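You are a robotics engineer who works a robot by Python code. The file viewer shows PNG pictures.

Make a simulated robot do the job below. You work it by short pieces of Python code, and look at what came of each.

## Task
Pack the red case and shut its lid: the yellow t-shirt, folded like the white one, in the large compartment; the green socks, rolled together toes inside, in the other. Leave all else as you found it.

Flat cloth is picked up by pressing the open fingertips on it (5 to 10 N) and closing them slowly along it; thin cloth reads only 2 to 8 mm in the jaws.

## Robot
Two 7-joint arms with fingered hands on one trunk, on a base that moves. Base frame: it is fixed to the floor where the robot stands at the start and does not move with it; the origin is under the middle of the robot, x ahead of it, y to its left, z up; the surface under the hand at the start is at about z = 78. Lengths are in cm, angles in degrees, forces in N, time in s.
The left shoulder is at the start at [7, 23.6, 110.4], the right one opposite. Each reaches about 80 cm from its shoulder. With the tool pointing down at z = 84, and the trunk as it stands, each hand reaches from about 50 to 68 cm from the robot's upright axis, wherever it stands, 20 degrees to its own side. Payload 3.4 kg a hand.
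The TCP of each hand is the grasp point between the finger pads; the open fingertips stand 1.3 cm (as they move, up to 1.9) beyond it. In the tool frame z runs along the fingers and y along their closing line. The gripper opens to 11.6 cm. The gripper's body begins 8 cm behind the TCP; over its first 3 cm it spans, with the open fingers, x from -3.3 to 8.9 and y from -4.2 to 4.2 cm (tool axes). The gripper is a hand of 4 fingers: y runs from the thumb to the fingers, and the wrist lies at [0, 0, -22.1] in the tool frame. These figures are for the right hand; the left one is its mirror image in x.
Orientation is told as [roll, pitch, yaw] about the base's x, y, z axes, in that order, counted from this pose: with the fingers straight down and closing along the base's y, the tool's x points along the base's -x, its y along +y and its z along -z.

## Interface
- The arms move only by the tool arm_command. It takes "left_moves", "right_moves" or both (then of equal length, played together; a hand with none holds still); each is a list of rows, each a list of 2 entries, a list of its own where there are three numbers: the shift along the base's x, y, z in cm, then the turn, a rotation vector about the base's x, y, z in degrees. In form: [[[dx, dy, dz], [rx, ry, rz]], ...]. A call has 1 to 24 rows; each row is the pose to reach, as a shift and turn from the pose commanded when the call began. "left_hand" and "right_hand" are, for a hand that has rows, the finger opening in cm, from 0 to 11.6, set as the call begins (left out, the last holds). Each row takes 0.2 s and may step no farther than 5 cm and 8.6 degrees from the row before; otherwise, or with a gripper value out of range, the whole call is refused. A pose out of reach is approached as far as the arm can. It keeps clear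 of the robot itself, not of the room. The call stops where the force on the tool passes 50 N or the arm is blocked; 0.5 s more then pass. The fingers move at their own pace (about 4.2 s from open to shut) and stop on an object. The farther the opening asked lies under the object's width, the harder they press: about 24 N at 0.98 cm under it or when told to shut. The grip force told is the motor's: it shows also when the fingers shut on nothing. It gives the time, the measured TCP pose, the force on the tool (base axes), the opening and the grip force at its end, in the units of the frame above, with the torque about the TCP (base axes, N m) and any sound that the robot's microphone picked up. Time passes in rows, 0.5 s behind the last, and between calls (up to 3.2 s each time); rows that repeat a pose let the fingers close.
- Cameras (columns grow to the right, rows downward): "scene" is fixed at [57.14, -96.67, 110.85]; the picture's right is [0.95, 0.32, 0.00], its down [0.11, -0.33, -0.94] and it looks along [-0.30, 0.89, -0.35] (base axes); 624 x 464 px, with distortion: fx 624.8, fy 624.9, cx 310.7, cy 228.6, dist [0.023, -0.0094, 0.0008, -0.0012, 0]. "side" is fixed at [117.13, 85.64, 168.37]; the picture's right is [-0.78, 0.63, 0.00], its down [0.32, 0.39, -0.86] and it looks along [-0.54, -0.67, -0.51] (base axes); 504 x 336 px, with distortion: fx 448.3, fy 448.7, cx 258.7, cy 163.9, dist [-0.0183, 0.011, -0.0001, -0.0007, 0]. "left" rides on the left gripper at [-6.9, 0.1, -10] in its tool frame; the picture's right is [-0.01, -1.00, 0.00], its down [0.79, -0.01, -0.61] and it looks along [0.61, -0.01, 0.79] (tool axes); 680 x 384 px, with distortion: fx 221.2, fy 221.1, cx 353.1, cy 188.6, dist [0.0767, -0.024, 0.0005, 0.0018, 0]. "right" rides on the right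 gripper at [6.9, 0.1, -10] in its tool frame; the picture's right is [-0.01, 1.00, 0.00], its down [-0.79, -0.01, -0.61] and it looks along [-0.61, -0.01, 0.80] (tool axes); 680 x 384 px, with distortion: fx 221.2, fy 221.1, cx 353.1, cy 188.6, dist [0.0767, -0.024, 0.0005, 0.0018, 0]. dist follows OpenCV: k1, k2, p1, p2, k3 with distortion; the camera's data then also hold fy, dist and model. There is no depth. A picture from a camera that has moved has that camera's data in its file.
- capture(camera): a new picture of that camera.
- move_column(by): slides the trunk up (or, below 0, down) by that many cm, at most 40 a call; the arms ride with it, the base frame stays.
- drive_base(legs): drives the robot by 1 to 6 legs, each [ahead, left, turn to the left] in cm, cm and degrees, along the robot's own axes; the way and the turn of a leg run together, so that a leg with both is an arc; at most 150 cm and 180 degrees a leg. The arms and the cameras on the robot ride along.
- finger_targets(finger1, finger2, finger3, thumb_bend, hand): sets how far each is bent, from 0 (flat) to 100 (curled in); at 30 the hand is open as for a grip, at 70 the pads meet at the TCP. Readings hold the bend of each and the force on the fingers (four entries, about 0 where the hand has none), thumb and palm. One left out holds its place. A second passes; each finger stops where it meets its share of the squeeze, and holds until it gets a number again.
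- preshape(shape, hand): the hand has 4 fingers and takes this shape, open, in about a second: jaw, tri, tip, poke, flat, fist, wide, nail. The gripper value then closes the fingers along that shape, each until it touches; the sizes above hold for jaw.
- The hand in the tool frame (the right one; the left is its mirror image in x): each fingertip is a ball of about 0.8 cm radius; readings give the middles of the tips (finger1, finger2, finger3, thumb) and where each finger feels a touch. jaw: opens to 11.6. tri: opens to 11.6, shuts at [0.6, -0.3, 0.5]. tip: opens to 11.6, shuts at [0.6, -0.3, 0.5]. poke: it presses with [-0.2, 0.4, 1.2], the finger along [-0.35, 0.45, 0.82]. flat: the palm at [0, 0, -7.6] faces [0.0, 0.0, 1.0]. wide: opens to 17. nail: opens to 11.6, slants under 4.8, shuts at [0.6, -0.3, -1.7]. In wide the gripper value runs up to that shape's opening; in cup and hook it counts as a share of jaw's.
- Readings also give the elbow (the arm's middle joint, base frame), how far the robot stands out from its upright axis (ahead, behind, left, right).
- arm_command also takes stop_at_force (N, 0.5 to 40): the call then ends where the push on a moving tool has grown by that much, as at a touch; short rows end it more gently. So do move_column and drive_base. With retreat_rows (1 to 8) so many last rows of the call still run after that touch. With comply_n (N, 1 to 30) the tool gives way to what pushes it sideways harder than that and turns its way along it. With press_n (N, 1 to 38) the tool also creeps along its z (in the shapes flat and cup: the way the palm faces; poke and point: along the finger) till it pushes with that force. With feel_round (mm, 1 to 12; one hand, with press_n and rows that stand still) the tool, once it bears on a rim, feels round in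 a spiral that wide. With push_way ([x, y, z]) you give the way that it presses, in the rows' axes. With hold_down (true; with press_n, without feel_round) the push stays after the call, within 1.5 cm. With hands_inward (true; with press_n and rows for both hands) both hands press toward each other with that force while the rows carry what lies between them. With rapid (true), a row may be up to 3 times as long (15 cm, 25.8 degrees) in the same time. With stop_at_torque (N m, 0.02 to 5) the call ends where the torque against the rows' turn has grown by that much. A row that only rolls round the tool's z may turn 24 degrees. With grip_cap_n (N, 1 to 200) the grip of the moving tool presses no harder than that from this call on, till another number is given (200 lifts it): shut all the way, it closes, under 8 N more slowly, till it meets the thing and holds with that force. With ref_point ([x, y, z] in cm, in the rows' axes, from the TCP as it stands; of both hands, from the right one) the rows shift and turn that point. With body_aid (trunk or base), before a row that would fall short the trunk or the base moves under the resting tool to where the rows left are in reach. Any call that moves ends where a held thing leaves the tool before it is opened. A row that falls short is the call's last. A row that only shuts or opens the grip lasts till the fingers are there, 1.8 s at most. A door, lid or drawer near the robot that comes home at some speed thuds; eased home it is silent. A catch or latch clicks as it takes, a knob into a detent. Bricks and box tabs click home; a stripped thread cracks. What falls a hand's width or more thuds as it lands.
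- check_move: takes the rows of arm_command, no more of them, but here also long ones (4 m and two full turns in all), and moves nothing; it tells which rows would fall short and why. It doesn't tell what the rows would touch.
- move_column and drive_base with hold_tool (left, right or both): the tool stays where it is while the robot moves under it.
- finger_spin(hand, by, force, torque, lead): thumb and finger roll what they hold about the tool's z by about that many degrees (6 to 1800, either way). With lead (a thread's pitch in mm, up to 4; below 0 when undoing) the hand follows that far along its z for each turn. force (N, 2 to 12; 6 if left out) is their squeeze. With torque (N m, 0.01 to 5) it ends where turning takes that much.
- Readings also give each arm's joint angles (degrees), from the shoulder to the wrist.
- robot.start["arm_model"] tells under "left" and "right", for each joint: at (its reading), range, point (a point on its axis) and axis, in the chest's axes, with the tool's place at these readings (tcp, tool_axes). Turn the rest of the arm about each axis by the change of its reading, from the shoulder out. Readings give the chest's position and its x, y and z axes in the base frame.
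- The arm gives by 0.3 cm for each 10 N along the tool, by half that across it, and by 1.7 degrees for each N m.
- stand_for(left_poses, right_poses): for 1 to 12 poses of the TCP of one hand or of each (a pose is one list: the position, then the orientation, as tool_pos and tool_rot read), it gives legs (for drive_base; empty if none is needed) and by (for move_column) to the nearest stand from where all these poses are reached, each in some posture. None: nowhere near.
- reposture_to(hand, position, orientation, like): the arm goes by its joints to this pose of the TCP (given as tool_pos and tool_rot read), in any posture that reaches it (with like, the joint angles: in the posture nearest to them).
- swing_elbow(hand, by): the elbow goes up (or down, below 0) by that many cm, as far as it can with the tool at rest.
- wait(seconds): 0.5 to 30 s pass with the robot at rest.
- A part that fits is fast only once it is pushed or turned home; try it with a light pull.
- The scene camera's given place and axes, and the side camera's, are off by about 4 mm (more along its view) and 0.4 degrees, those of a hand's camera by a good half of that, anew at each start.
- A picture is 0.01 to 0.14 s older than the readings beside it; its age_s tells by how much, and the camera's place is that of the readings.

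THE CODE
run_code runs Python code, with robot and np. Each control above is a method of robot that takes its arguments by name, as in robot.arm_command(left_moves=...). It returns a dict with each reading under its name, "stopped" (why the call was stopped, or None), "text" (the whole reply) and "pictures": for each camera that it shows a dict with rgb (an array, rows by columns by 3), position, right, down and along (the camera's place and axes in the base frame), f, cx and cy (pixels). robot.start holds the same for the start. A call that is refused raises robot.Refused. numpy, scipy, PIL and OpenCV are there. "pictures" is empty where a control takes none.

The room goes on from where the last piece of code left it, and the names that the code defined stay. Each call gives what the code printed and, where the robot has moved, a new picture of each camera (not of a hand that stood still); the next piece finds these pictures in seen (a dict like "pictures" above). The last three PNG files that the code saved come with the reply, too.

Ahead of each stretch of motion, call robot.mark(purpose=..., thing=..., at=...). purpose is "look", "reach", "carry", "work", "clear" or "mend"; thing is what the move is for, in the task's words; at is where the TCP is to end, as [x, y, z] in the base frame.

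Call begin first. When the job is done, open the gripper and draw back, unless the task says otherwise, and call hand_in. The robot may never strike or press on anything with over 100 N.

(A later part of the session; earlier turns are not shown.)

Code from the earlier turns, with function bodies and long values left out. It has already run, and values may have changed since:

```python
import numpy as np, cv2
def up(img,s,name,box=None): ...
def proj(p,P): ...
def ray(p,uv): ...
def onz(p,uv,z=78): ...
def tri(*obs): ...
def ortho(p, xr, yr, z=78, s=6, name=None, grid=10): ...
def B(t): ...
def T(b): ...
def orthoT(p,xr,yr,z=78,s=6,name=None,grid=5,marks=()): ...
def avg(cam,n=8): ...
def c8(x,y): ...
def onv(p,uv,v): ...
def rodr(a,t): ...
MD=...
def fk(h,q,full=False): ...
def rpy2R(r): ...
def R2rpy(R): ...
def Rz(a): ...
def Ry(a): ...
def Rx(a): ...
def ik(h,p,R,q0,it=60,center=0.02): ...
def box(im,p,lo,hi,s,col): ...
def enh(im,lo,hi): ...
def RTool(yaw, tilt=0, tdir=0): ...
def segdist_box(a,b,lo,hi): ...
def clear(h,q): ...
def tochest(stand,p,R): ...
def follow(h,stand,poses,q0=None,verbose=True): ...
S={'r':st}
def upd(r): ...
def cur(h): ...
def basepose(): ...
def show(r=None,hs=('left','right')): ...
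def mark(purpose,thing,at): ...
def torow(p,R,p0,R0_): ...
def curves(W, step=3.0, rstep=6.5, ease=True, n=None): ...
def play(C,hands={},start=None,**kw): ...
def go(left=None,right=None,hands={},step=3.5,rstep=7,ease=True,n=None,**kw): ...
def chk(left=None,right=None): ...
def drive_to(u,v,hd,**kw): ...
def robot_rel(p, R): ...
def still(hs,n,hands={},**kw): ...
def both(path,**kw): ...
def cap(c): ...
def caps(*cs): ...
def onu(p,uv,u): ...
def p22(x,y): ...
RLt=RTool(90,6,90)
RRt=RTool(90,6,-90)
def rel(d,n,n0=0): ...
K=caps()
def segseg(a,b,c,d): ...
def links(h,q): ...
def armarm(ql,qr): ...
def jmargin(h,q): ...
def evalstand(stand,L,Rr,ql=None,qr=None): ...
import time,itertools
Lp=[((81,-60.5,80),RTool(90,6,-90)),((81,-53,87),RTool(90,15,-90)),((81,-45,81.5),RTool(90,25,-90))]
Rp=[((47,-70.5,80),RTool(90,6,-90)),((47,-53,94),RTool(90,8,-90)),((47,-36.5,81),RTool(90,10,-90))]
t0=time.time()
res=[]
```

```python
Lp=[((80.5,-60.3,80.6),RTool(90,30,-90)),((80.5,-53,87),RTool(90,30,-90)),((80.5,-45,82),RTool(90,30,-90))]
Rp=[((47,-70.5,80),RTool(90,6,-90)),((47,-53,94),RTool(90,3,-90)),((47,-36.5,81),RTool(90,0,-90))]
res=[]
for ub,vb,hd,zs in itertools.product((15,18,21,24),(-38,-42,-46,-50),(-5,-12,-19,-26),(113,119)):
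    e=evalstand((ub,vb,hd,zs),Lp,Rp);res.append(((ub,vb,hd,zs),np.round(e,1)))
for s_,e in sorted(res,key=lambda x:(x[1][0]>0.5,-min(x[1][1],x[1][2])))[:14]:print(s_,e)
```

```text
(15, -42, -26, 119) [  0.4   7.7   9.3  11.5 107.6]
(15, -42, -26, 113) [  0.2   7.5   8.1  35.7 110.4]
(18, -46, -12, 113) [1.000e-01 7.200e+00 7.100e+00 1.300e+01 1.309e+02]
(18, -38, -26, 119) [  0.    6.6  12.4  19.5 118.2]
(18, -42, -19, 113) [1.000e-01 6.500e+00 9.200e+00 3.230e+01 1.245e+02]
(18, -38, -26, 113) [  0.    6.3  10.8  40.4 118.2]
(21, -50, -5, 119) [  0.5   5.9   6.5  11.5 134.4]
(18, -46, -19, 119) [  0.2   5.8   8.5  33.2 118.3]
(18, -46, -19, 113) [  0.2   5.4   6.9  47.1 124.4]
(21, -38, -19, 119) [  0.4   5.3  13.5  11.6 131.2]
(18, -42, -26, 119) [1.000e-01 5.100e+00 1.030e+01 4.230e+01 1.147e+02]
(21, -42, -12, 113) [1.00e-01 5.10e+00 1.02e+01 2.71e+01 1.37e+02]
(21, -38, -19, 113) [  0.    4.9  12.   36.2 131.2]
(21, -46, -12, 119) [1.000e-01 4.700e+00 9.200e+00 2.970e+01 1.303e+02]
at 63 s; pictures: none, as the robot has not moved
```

```python
mark('reach','yellow t-shirt',(78.3,-41.5,79.7))
r=go(left=[((49,-15,83),RLt),((55,-20,88),RTool(90,0)),((62,-24,89),RTool(90,0))],hands={'left':1.2},step=3)
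show()
r=drive_to(18,-42,-19,hold_tool='right')
show();print(r['text'][:300])
K=caps()
orthoT(K['left'],(55,90),(-65,-15),z=78.9,s=22,name='a.png')
```

```text
t 65.4 stopped None base [ 7.800e+00 -3.870e+01 -1.000e-01  1.172e+02]
  left [ 61.91 -23.99  88.85] rpy [ 0.1 -0.2 90.1] F [ 1.1 -0.8  1.3] w 1.23 g 0.1 ff [0.0, 0.1, 0.0, 0.0, 0.0, 0.1] q [  95   30 -108   80  -83   76   49] el [ 40.  -4. 118.]
  right [ 47.03 -70.56  79.83] rpy [-0.2  6.1 90.1] F [-1.   6.1  3.7] w 0.0 g 23.9 ff [0.0, 0.0, 0.0, 0.0, 0.0, 0.1] q [  96   68 -126  116 -106   66   52] el [ 28. -87. 117.]
t 70.3 stopped None base [ 18.2 -41.9 -19.8 117. ]
  left [ 73.95 -46.39  88.9 ] rpy [ 0.  -0.2 70.3] F [ 0.5 -1.1  1.7] w 1.23 g 0.1 ff [0.0, 0.1, 0.0, 0.1, 0.0, 0.1] q [  96   30 -109   80  -82   75   49] el [ 60. -20. 119.]
  right [ 46.66 -71.03  79.83] rpy [ 0.2  5.8 89.2] F [0.8 6.7 4.4] w 0.0 g 10.8 ff [0.0, 0.0, 0.0, 0.0, 0.0, 0.1] q [  92   45 -122  121 -109   68   61] el [ 30. -90. 116.]
t: 70.3
left_tool_pos: [54.1, -68.51, 88.9]
left_tool_rot: [0.0, -0.2, 50.7]
left_contact_force: [0.1, -1.2, 1.7]
left_wrist_torque: [0.1, 0.0, 0.07]
left_gripper_width: 1.23
left_grasp_force: 0.1
left_shape: jaw
left_bend: [66.0, 66.0, 66.0, 66.0]
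left_finger forces: [0.0, 0.1, 0.0, 0.1, 0.0, 0.1]
at 70 s; pictures: scene, right, left, side, a.png
```

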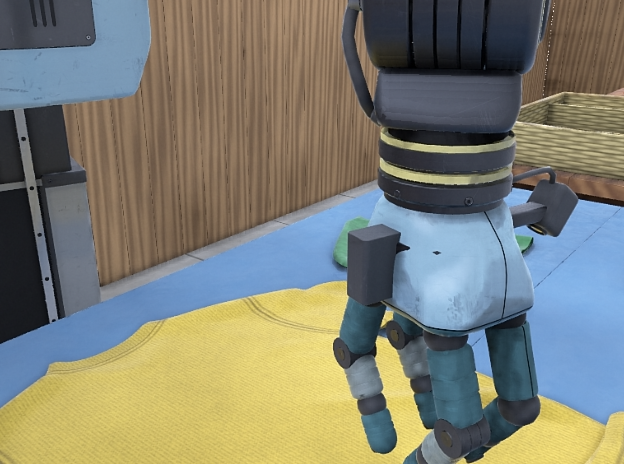

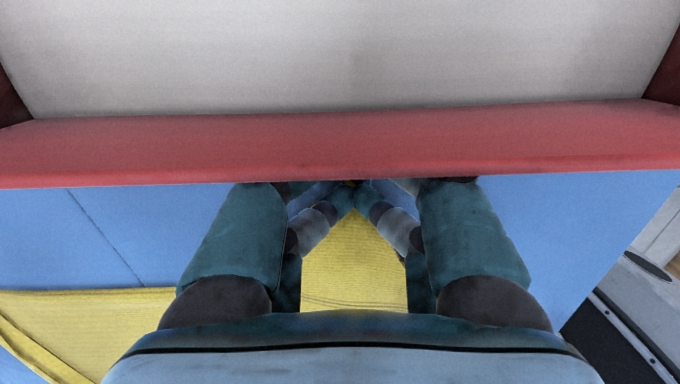

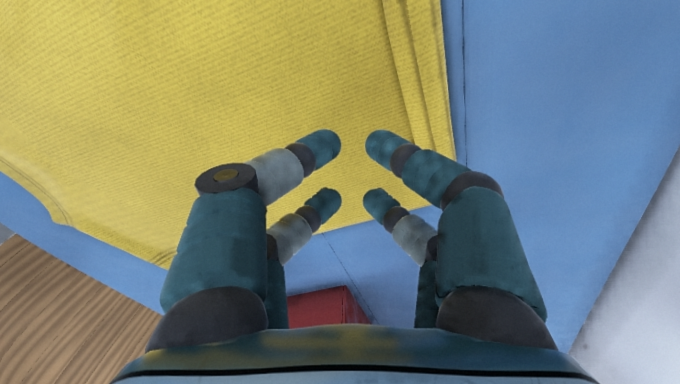

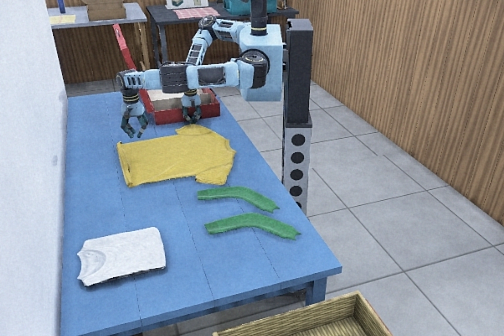

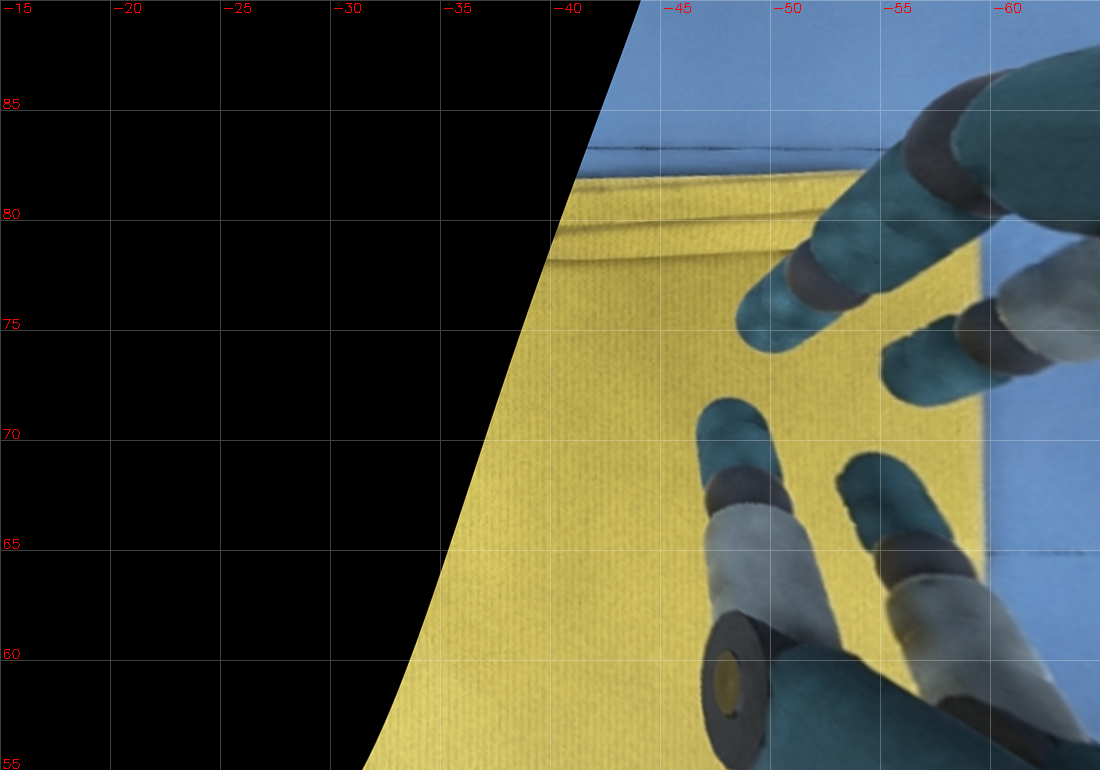

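```python
mark('mend','yellow t-shirt',(77.3,-41.5,79.6))
r=go(left=[((76.8,-42.2,84),RTool(87)),((77.3,-41.5,79.8),RTool(90))],step=1.8)
r=still(('left',),6,press_n=6)
show(hs=('left',))
K=caps('left');up(K['left']['rgb'],2,'a.png')
r=upd(robot.finger_targets(finger3=15,thumb_bend=15,hand='left'))
show(hs=('left',));print(r['left_fingertips'],r['left_bend'])
```

```text
t 74.5 stopped None base [ 18.2 -41.9 -19.8 117. ]
  left [ 77.33 -41.53  79.67] rpy [-0.2 -0.3 89.9] F [ 0.9 -0.5  6.2] w 1.2 g 0.1 ff [0.0, 0.0, 0.1, 0.0, 0.0, 0.0] q [  86   31 -112   70  -85   66   58] el [ 60. -19. 114.]
t 75.9 stopped None base [ 18.2 -41.9 -19.8 117. ]
  left [ 77.26 -41.57  79.6 ] rpy [-0.2 -0.2 89.8] F [-0.2 -1.5  3.2] w 7.7 g 0.1 ff [0.0, 0.1, 0.0, 0.0, 0.1, 0.0] q [  86   31 -112   70  -85   66   58] el [ 60. -19. 114.]
[[-1.9, 1.44, 0.45], [1.91, 1.38, 0.43], [1.86, -4.77, 0.51], [-1.82, -7.81, -0.08]] [66.0, 66.0, 42.0, 23.0]
at 76 s; pictures: scene, left, side, a.png
```

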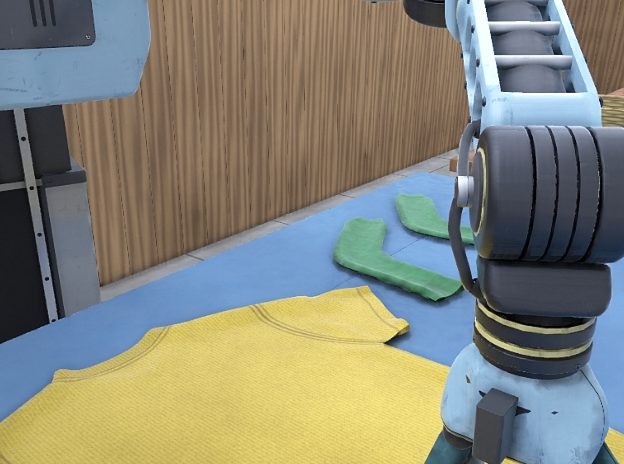

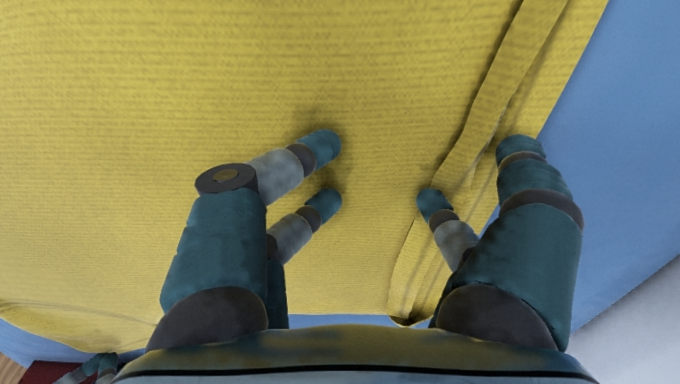

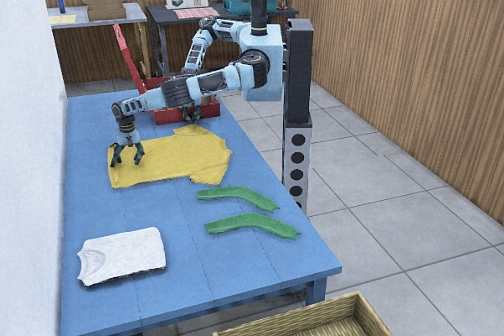

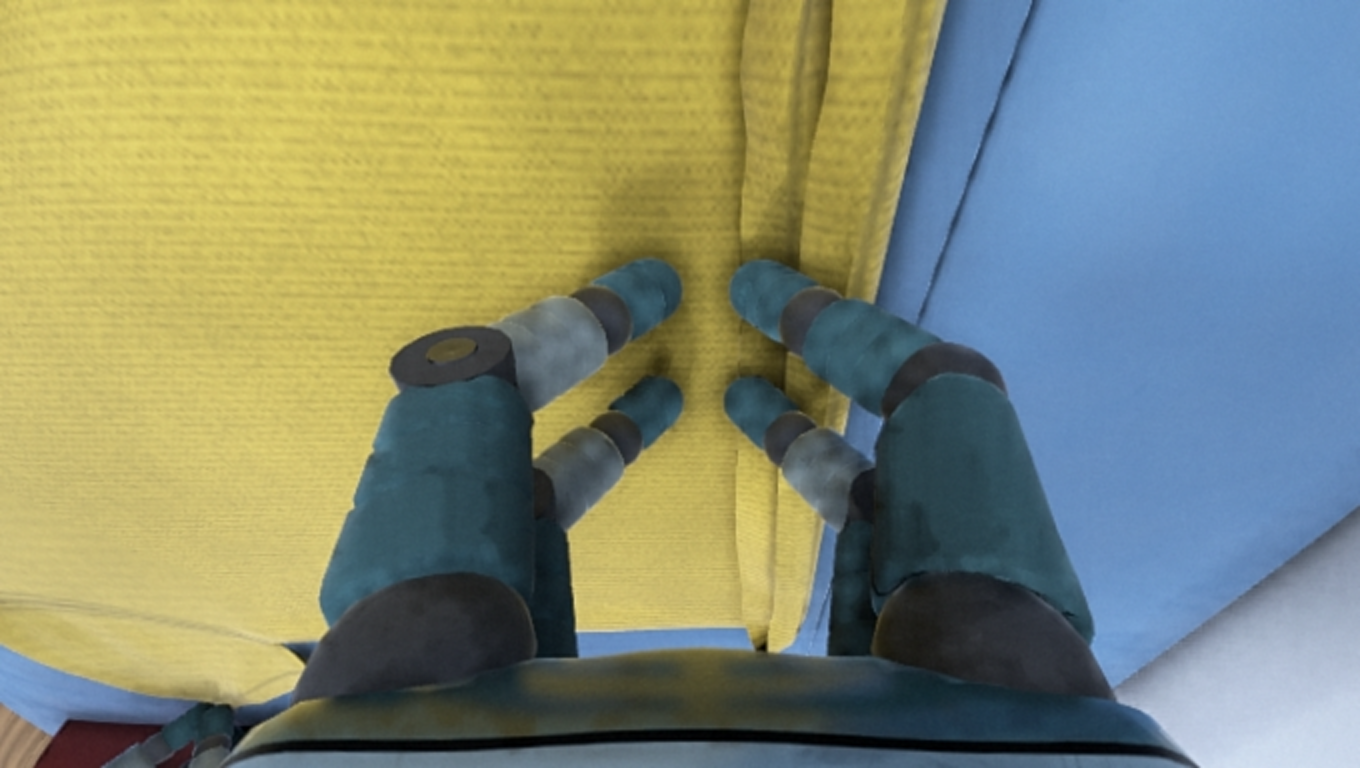

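```python
K=caps()
up(K['left']['rgb'],3,'a.png',(200,0,680,384))
orthoT(K['side'],(20,100),(-85,0),z=78.6,s=12,name='b.png')
orthoT(K['left'],(55,95),(-65,-15),z=78.9,s=22,name='c.png')
```

```text
at 77 s; pictures: a.png, b.png, c.png
```

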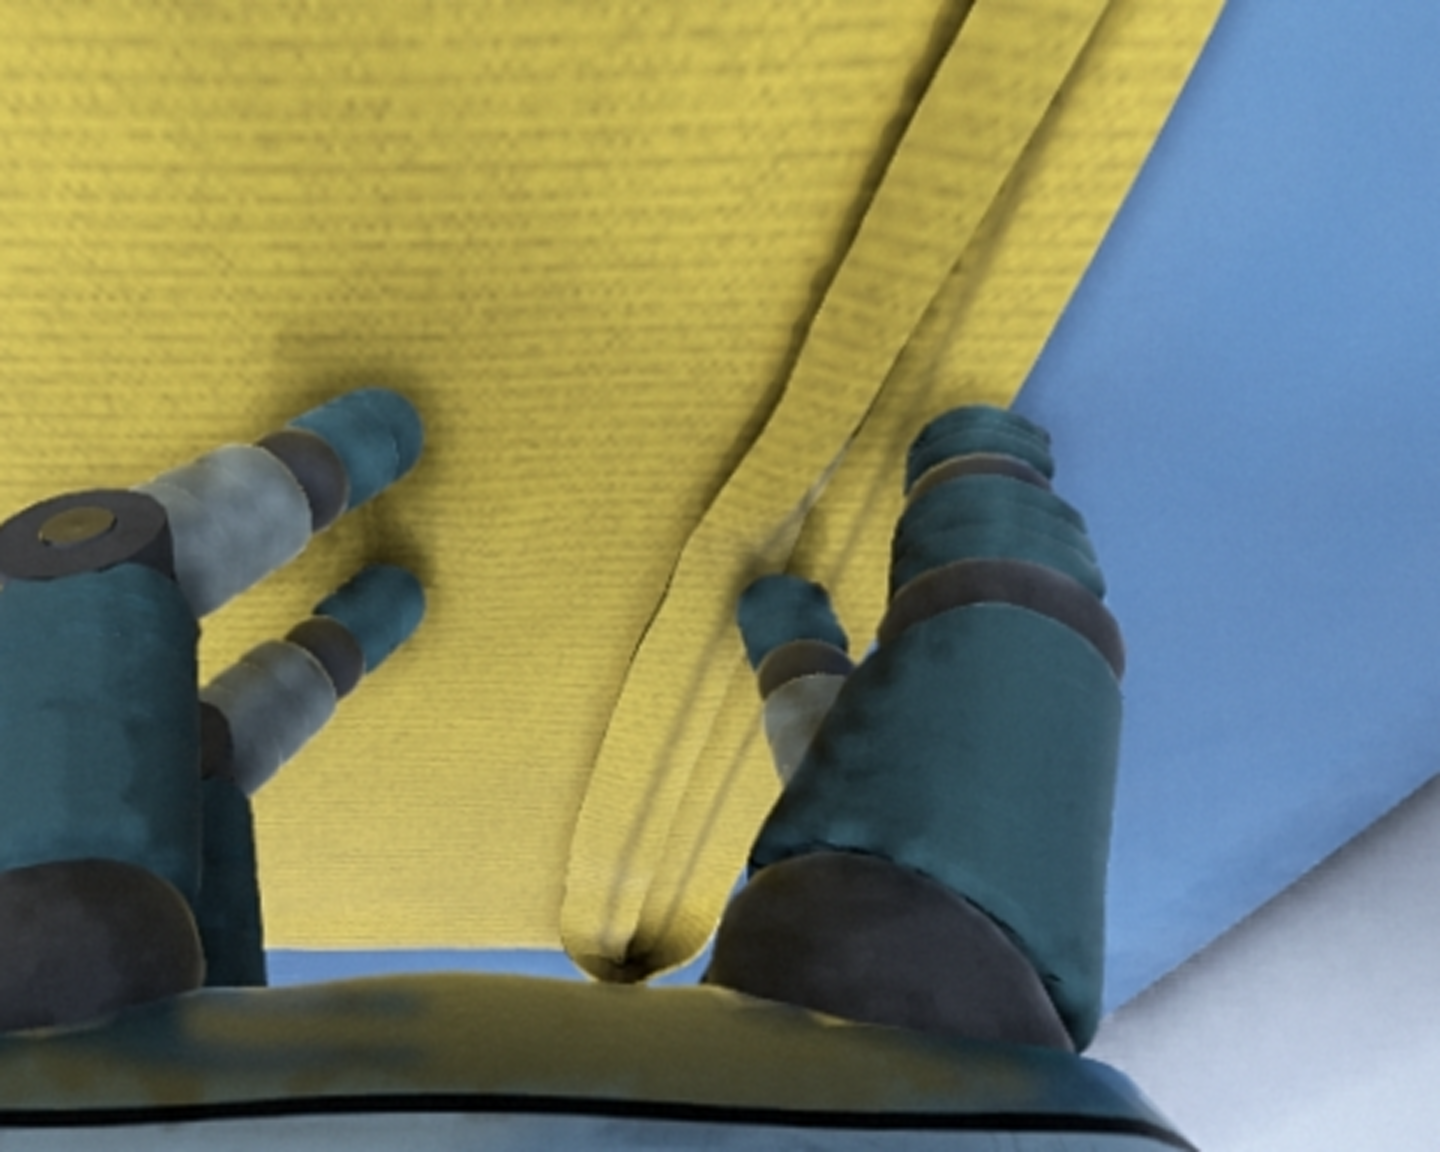

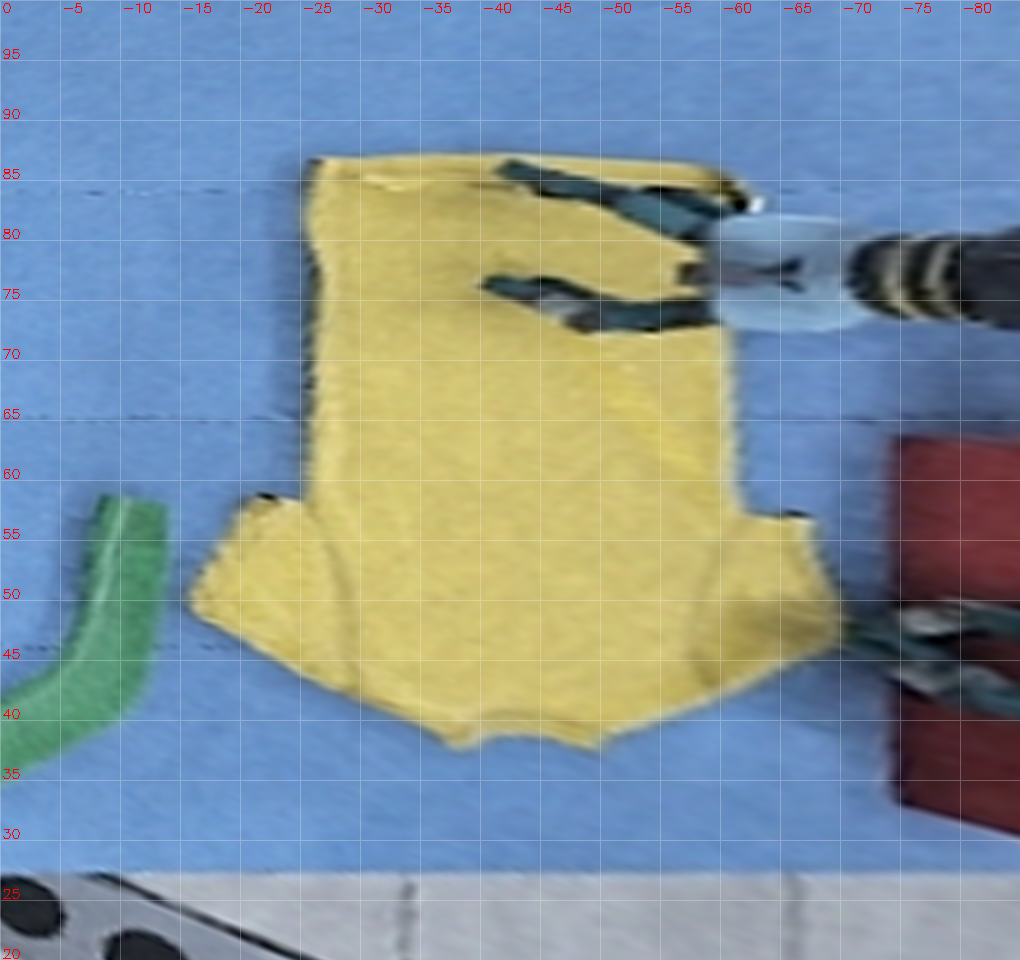

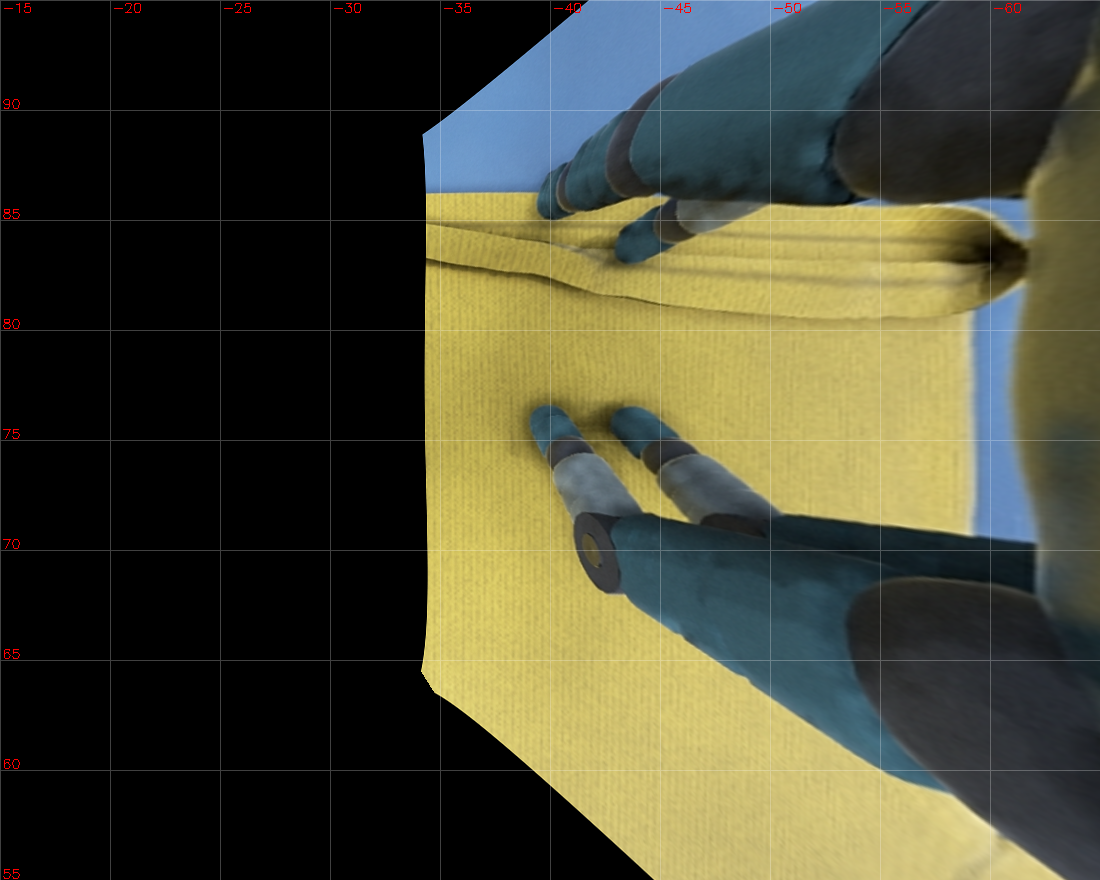

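```python
RLp=RTool(90,32,-90)
r=chk(left=[((77.3,-42,84),RTool(90,3,-90)),((79,-53,87),RTool(90,22,-90)),((80,-60.3,83),RLp),((80,-60.3,80.5),RLp),((80,-53,87),RLp),((80,-45,82),RLp)],
      right=[cur('right')]*4+[((48,-53,94),RTool(90,3,-90)),((48.5,-36.5,81),RTool(90))])
mark('reach','yellow t-shirt',(80,-60.3,80.5))
r=go(left=[((77.3,-42,83.5),RTool(90,3,-90)),((78.5,-52,86.5),RTool(90,20,-90)),((79.5,-58.5,85),RLp)],hands={'left':3.4},step=2.6)
show();print(r['left_fingertips'])
K=caps()
orthoT(K['left'],(55,95),(-70,-20),z=78.6,s=22,name='a.png')
orthoT(K['side'],(20,100),(-85,0),z=78.6,s=12,name='b.png')
```

```text
every row is in reach
left fingertips at the last pose, as now bent (base frame): [[59.5, -67.4, 80.5], [58.4, -70.5, 82.6], [65.9, -73.0, 82.7], [68.4, -70.4, 81.1]]
right fingertips at the last pose, as now bent (base frame): [[32.2, -52.3, 80.2], [33.7, -48.8, 80.3], [34.6, -49.1, 80.4], [33.2, -52.5, 80.4]]
t 79.5 stopped None base [ 18.2 -41.9 -19.8 117. ]
  left [ 79.54 -58.46  84.86] rpy [ 0.6 32.  90.3] F [ 1.5 -0.4  2.1] w 3.48 g 0.1 ff [0.0, 0.1, 0.0, 0.0, 0.0, 0.0] q [ 78  20 -94  52 -71  53  43] el [ 59. -25. 111.]
  right [ 46.66 -71.02  79.84] rpy [ 0.2  5.7 89.2] F [1.3 7.  4.5] w 0.0 g 10.2 ff [0.0, 0.1, 0.0, 0.0, 0.0, 0.0] q [  93   45 -122  121 -109   68   61] el [ 30. -90. 116.]
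[[-1.85, 2.54, 0.47], [1.94, 2.55, 0.39], [1.91, -2.5, 0.51], [-1.83, -2.49, 0.43]]
at 80 s; pictures: scene, left, side, a.png, b.png
```

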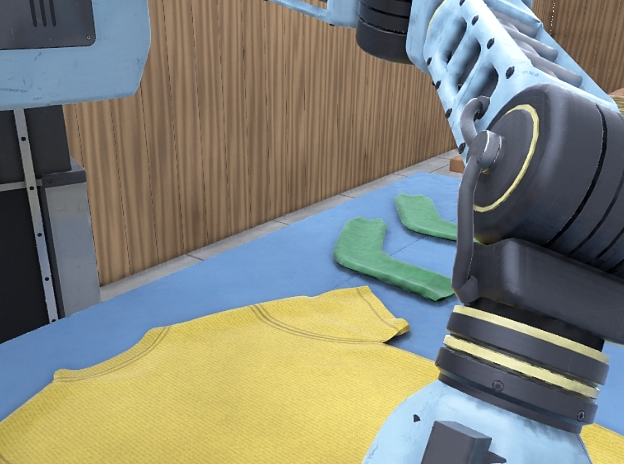

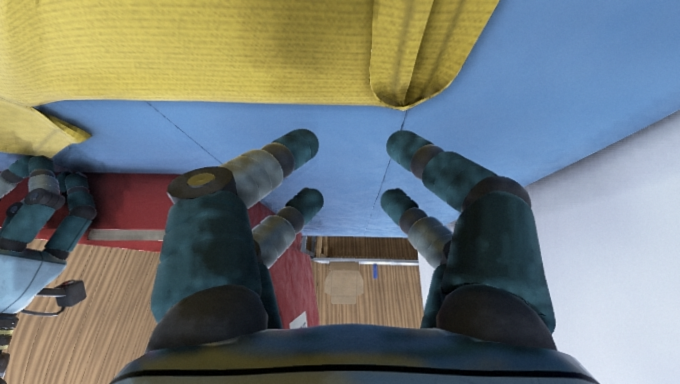

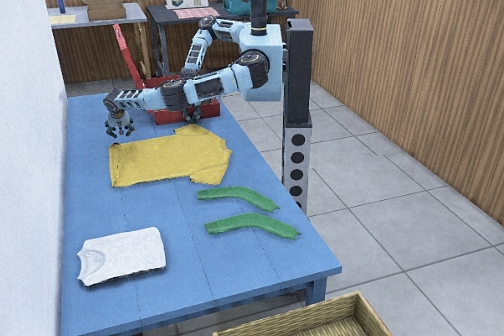

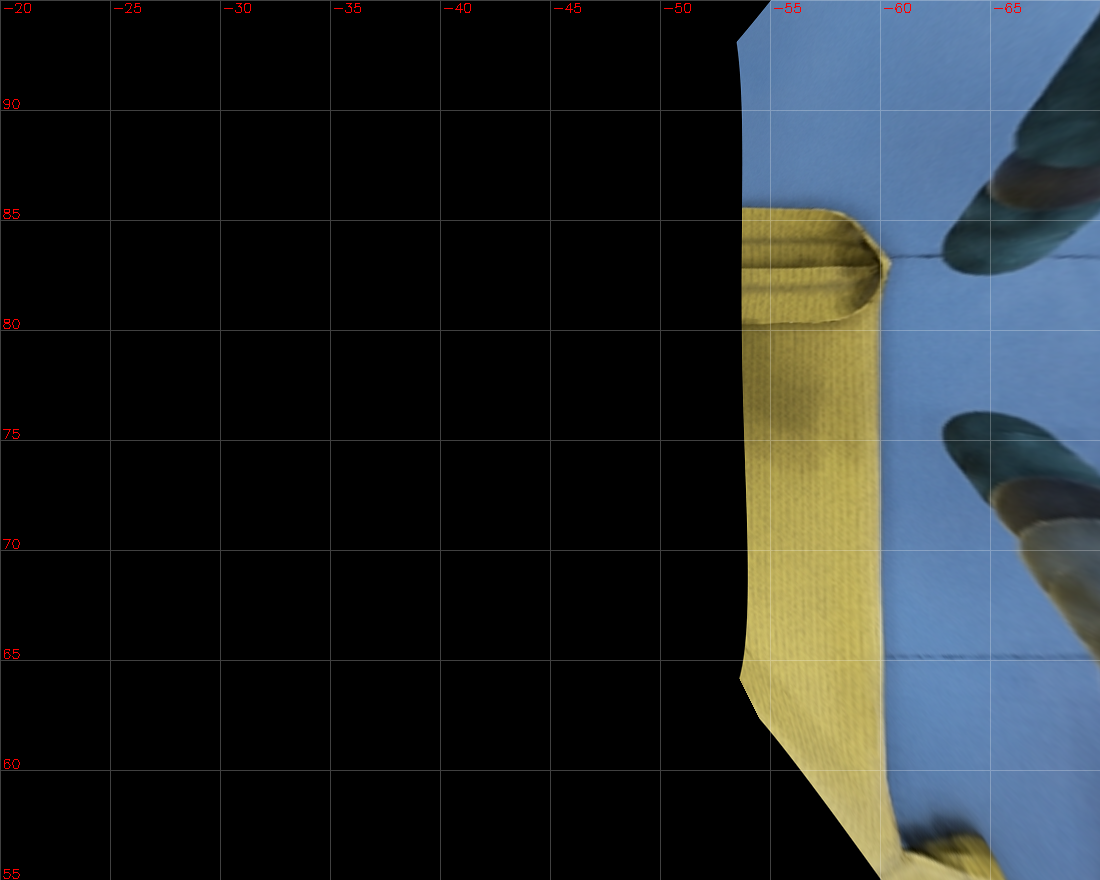

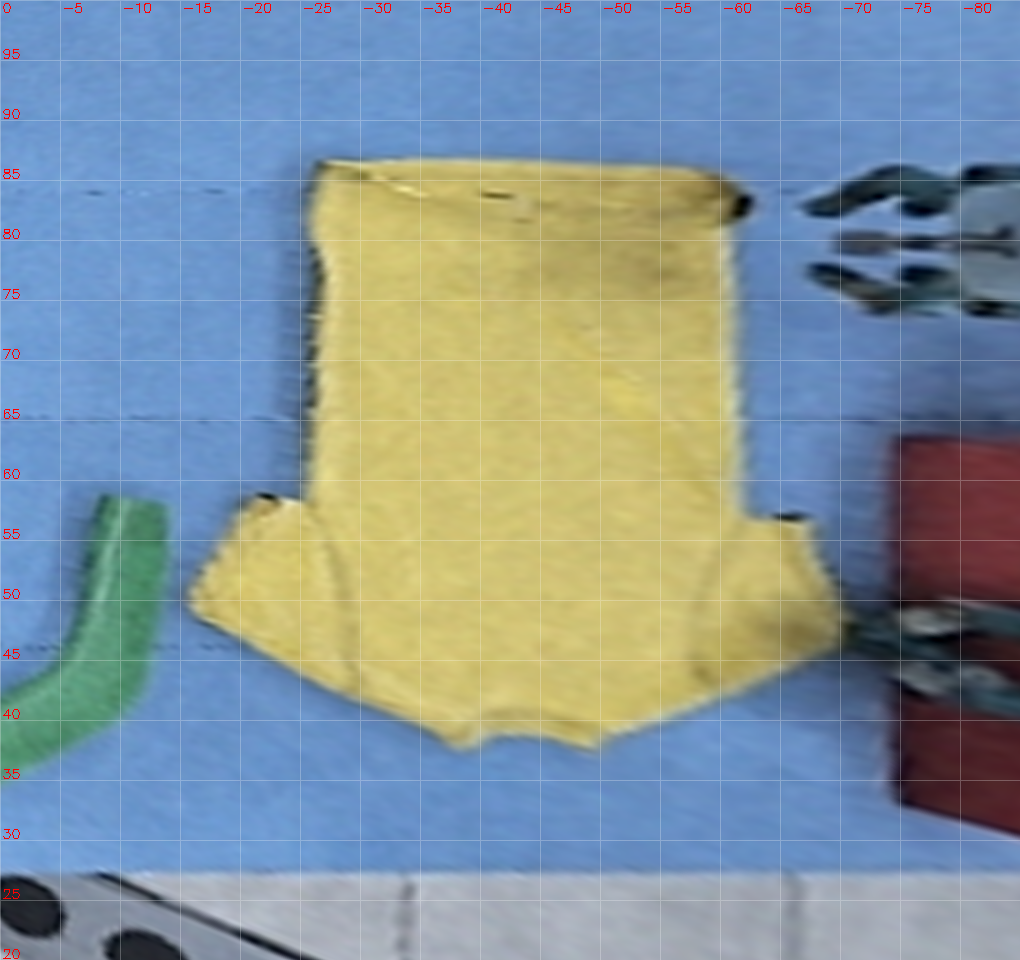

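```python
r=go(left=[((78.2,-59.8,82.5),RLp),((77.7,-60.1,80.65),RLp)],step=1.3)
DOWN=[0,0,-1]
r=still(('left',),6,press_n=6,push_way=DOWN)
show(hs=('left',))
r=still(('left',),4,hands={'left':0},press_n=6,push_way=DOWN)
show();print(r['left_fingertips'])
K=caps('left');up(K['left']['rgb'],2.2,'a.png')
```

```text
t 82.4 stopped None base [ 18.2 -41.9 -19.8 117. ]
  left [ 77.77 -60.15  80.42] rpy [-0.1 32.1 89.9] F [ 1.6 -0.8  4.9] w 3.48 g 0.1 ff [0.1, 0.0, 0.0, 0.0, 0.1, 0.1] q [ 73  16 -95  50 -72  48  42] el [ 59. -26. 109.]
t 85.4 stopped None base [ 18.2 -41.9 -19.8 117. ]
  left [ 77.69 -60.2   80.44] rpy [-0.1 32.1 89.9] F [-0.3  0.4  6.4] w 0.0 g 24.4 ff [0.1, 0.1, 0.0, 0.0, 0.0, 0.1] q [ 73  16 -95  50 -72  48  42] el [ 59. -26. 109.]
  right [ 46.64 -71.03  79.83] rpy [ 0.1  5.8 89.2] F [1.8 7.2 4.1] w 0.0 g 10.8 ff [0.0, 0.0, 0.0, 0.0, 0.1, 0.0] q [  92   45 -122  121 -109   68   61] el [ 31. -90. 116.]
[[-1.9, 0.95, 0.45], [1.82, 0.79, 0.5], [1.85, -0.16, 0.52], [-1.87, -0.56, 0.56]]
at 85 s; pictures: scene, left, side, a.png
```

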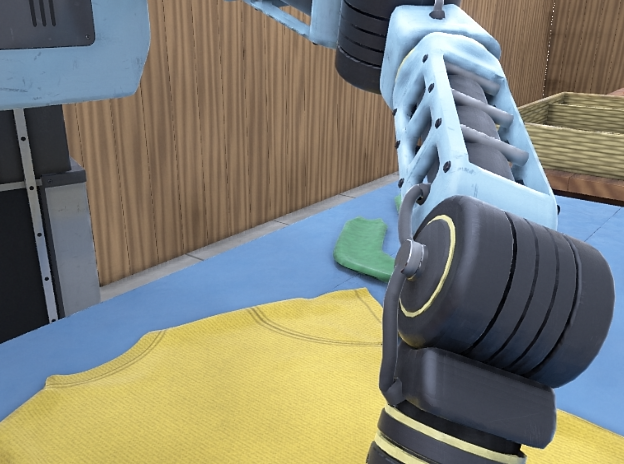

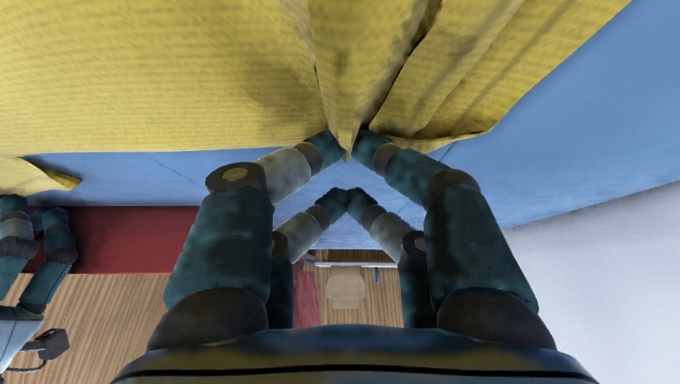

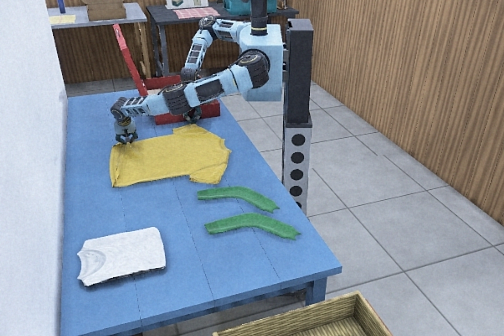

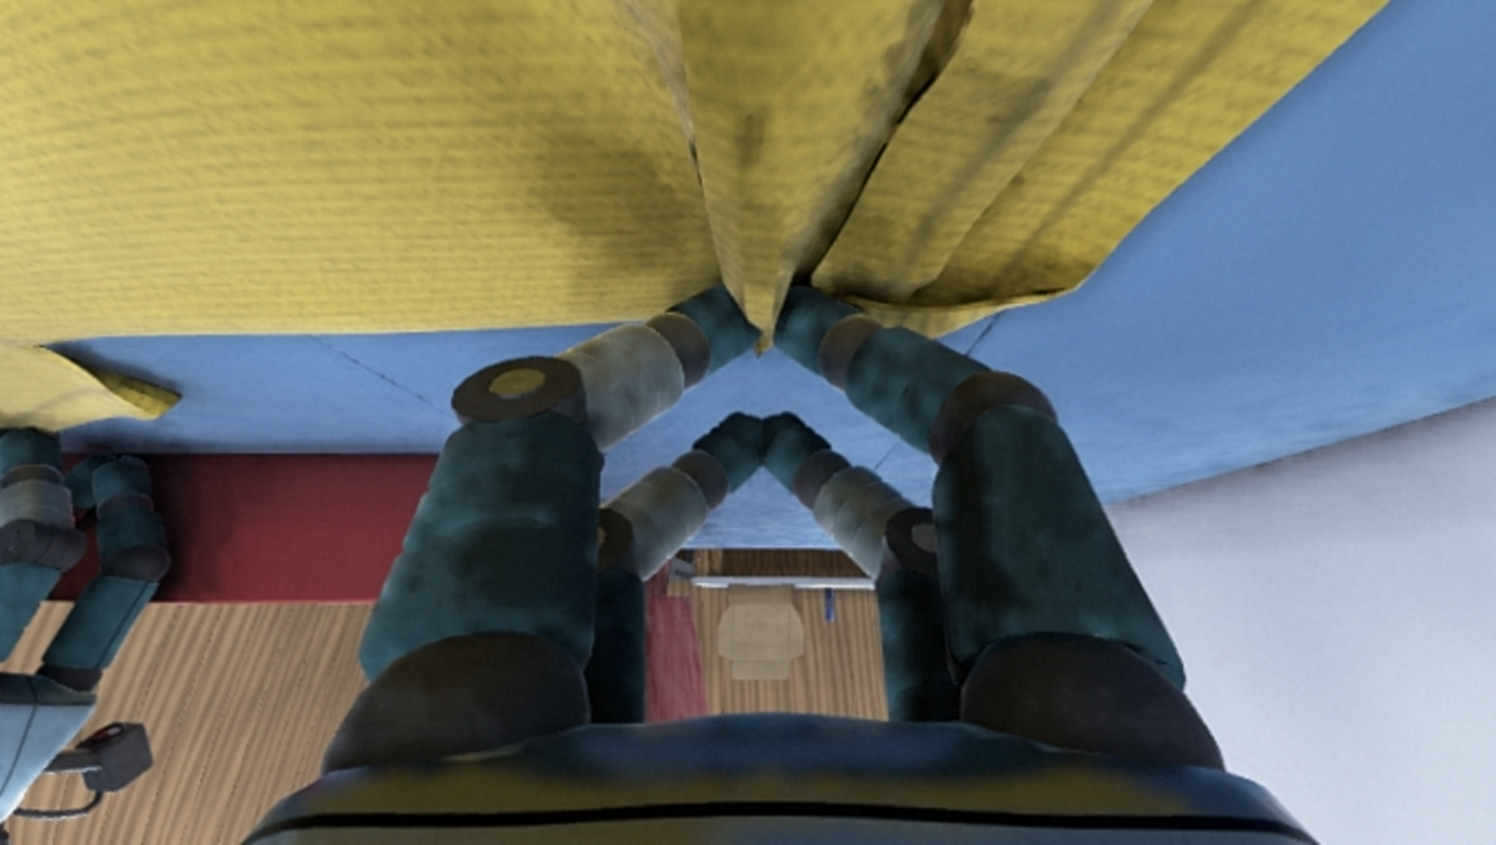

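```python
def pinchpt(h,off):
    p,R=cur(h);return p+R@np.array(off)
def tcp_for(P,R,off): return np.array(P,float)-R@np.array(off)
def arc(h,off,end,height,Rfun,n=8):
    P0_=pinchpt(h,off);end=np.array(end,float);W=[]
    for th in np.linspace(0,np.pi,n+1)[1:]:
        s=(1-np.cos(th))/2;P=P0_+(end-P0_)*s+np.array([0,0,height*np.sin(th)]);R=Rfun(th/np.pi)
        W.append((tcp_for(P,R,off),R))
    return W
OFF=(-1.9,0,0.47)
print(pinchpt('left',OFF).round(1),pinchpt('right',OFF).round(1))
WL=arc('left',OFF,(77.7,-46.4,80.8),5.0,lambda s:RTool(90,32+23*s,-90))
WR=arc('right',OFF,(50.0,-36.2,80.3),12.0,lambda s:RTool(90,6+6*s,-90))
r=chk(left=WL,right=WR)
print(evalstand(basepose(),WL,WR,S['r']['left_joint angles'],S['r']['right_joint angles']))
if 'every row' in r['text']:
    mark('work','yellow t-shirt',WR[-1][0])
    r=go(left=WL,right=WR,step=2.1)
    show()
    K=caps()
    orthoT(K['side'],(20,100),(-85,0),z=78.6,s=12,name='b.png')
```

```text
[ 77.7 -58.8  79. ] [ 46.7 -69.2  79.2]
every row is in reach
left fingertips at the last pose, as now bent (base frame): [[56.7, -69.4, 80.7], [56.2, -71.5, 83.8], [57.0, -71.8, 83.8], [58.1, -70.0, 80.8]]
right fingertips at the last pose, as now bent (base frame): [[33.1, -54.2, 80.8], [34.5, -50.8, 80.1], [35.5, -51.1, 80.2], [34.1, -54.4, 81.0]]
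(np.float64(0.2078955375674893), np.float64(8.18509508100185), np.float64(9.103760832615603), np.float64(54.14515161439155), np.float64(126.55550259510498))
t 91.8 stopped None base [ 18.2 -41.9 -19.8 117. ]
  left [ 77.74 -47.02  82.49] rpy [ 0.2 55.1 90.4] F [ 1.7 -0.5  2.4] w 0.0 g 24.1 ff [0.0, 0.1, 0.0, 0.0, 0.1, 0.0] q [ 55  47 -76  72 -51  43  10] el [ 55. -11. 106.]
  right [ 50.09 -37.99  81.13] rpy [ 0.2 12.1 89.9] F [0.8 6.4 2.9] w 0.05 g 3.5 ff [0.0, 0.0, 0.0, 0.0, 0.0, 0.0] q [  76  -22 -106   77 -102   88   83] el [ 43. -62. 110.]
at 92 s; pictures: scene, right, left, side, b.png
```

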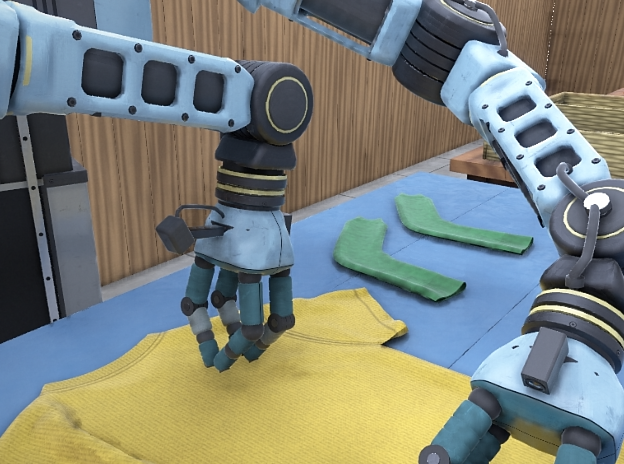

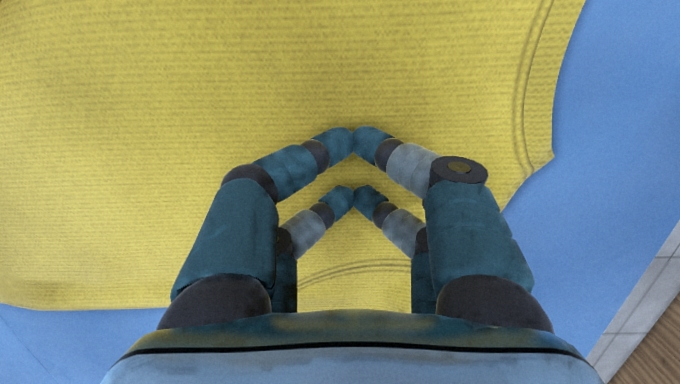

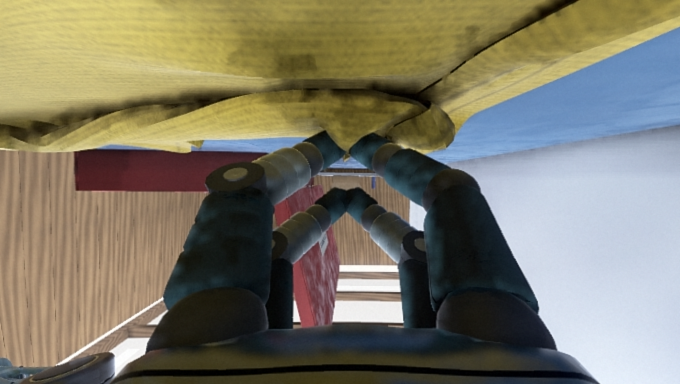

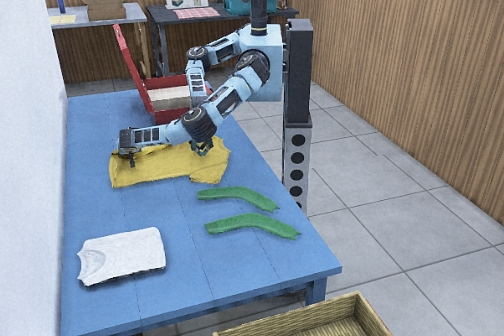

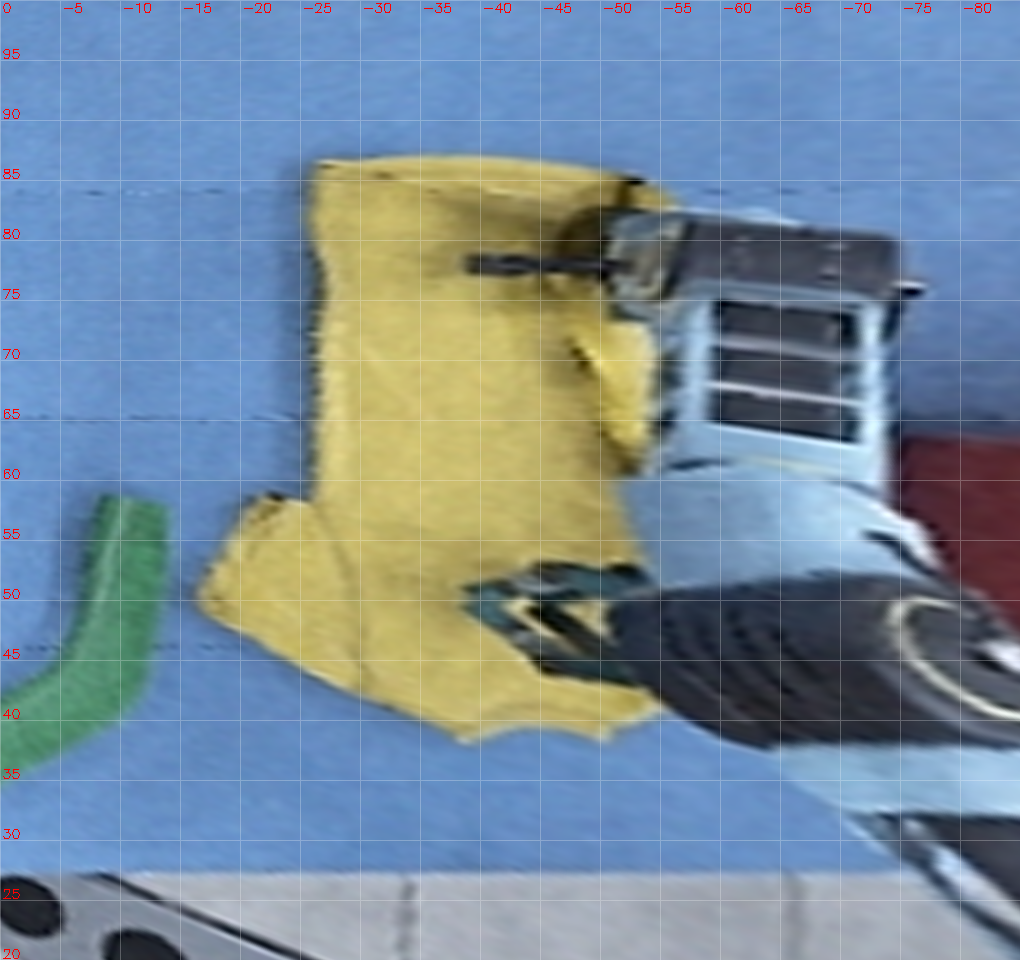

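```python
mark('mend','yellow t-shirt',(50,-66,80))
r=go(right=[((49.5,-44,88),RTool(90,10,-90)),((49,-55,90),RTool(90,10,-90)),((49,-63,88),RTool(90,10,-90))],hands={'right':3.6},step=3.5)
show()
K=caps()
orthoT(K['right'],(32,82),(-76,-36),z=78.7,s=22,name='a.png')
up(K['right']['rgb'],2.2,'b.png')
```

```text
t 94.6 stopped None base [ 18.2 -41.9 -19.8 117. ]
  left [ 77.72 -47.06  82.5 ] rpy [ 0.2 55.1 90.4] F [ 1.6 -0.3  2.4] w 0.0 g 24.3 ff [0.1, 0.0, 0.0, 0.0, 0.0, 0.0] q [ 55  47 -76  72 -51  43  10] el [ 55. -11. 106.]
  right [ 48.99 -63.04  87.97] rpy [-0.2  9.8 90. ] F [0.9 6.2 3.1] w 3.59 g 0.0 ff [0.0, 0.1, 0.1, 0.1, 0.1, 0.1] q [  88   32 -102  121 -102   89   70] el [ 36. -86. 116.]
at 95 s; pictures: scene, right, side, a.png, b.png
```

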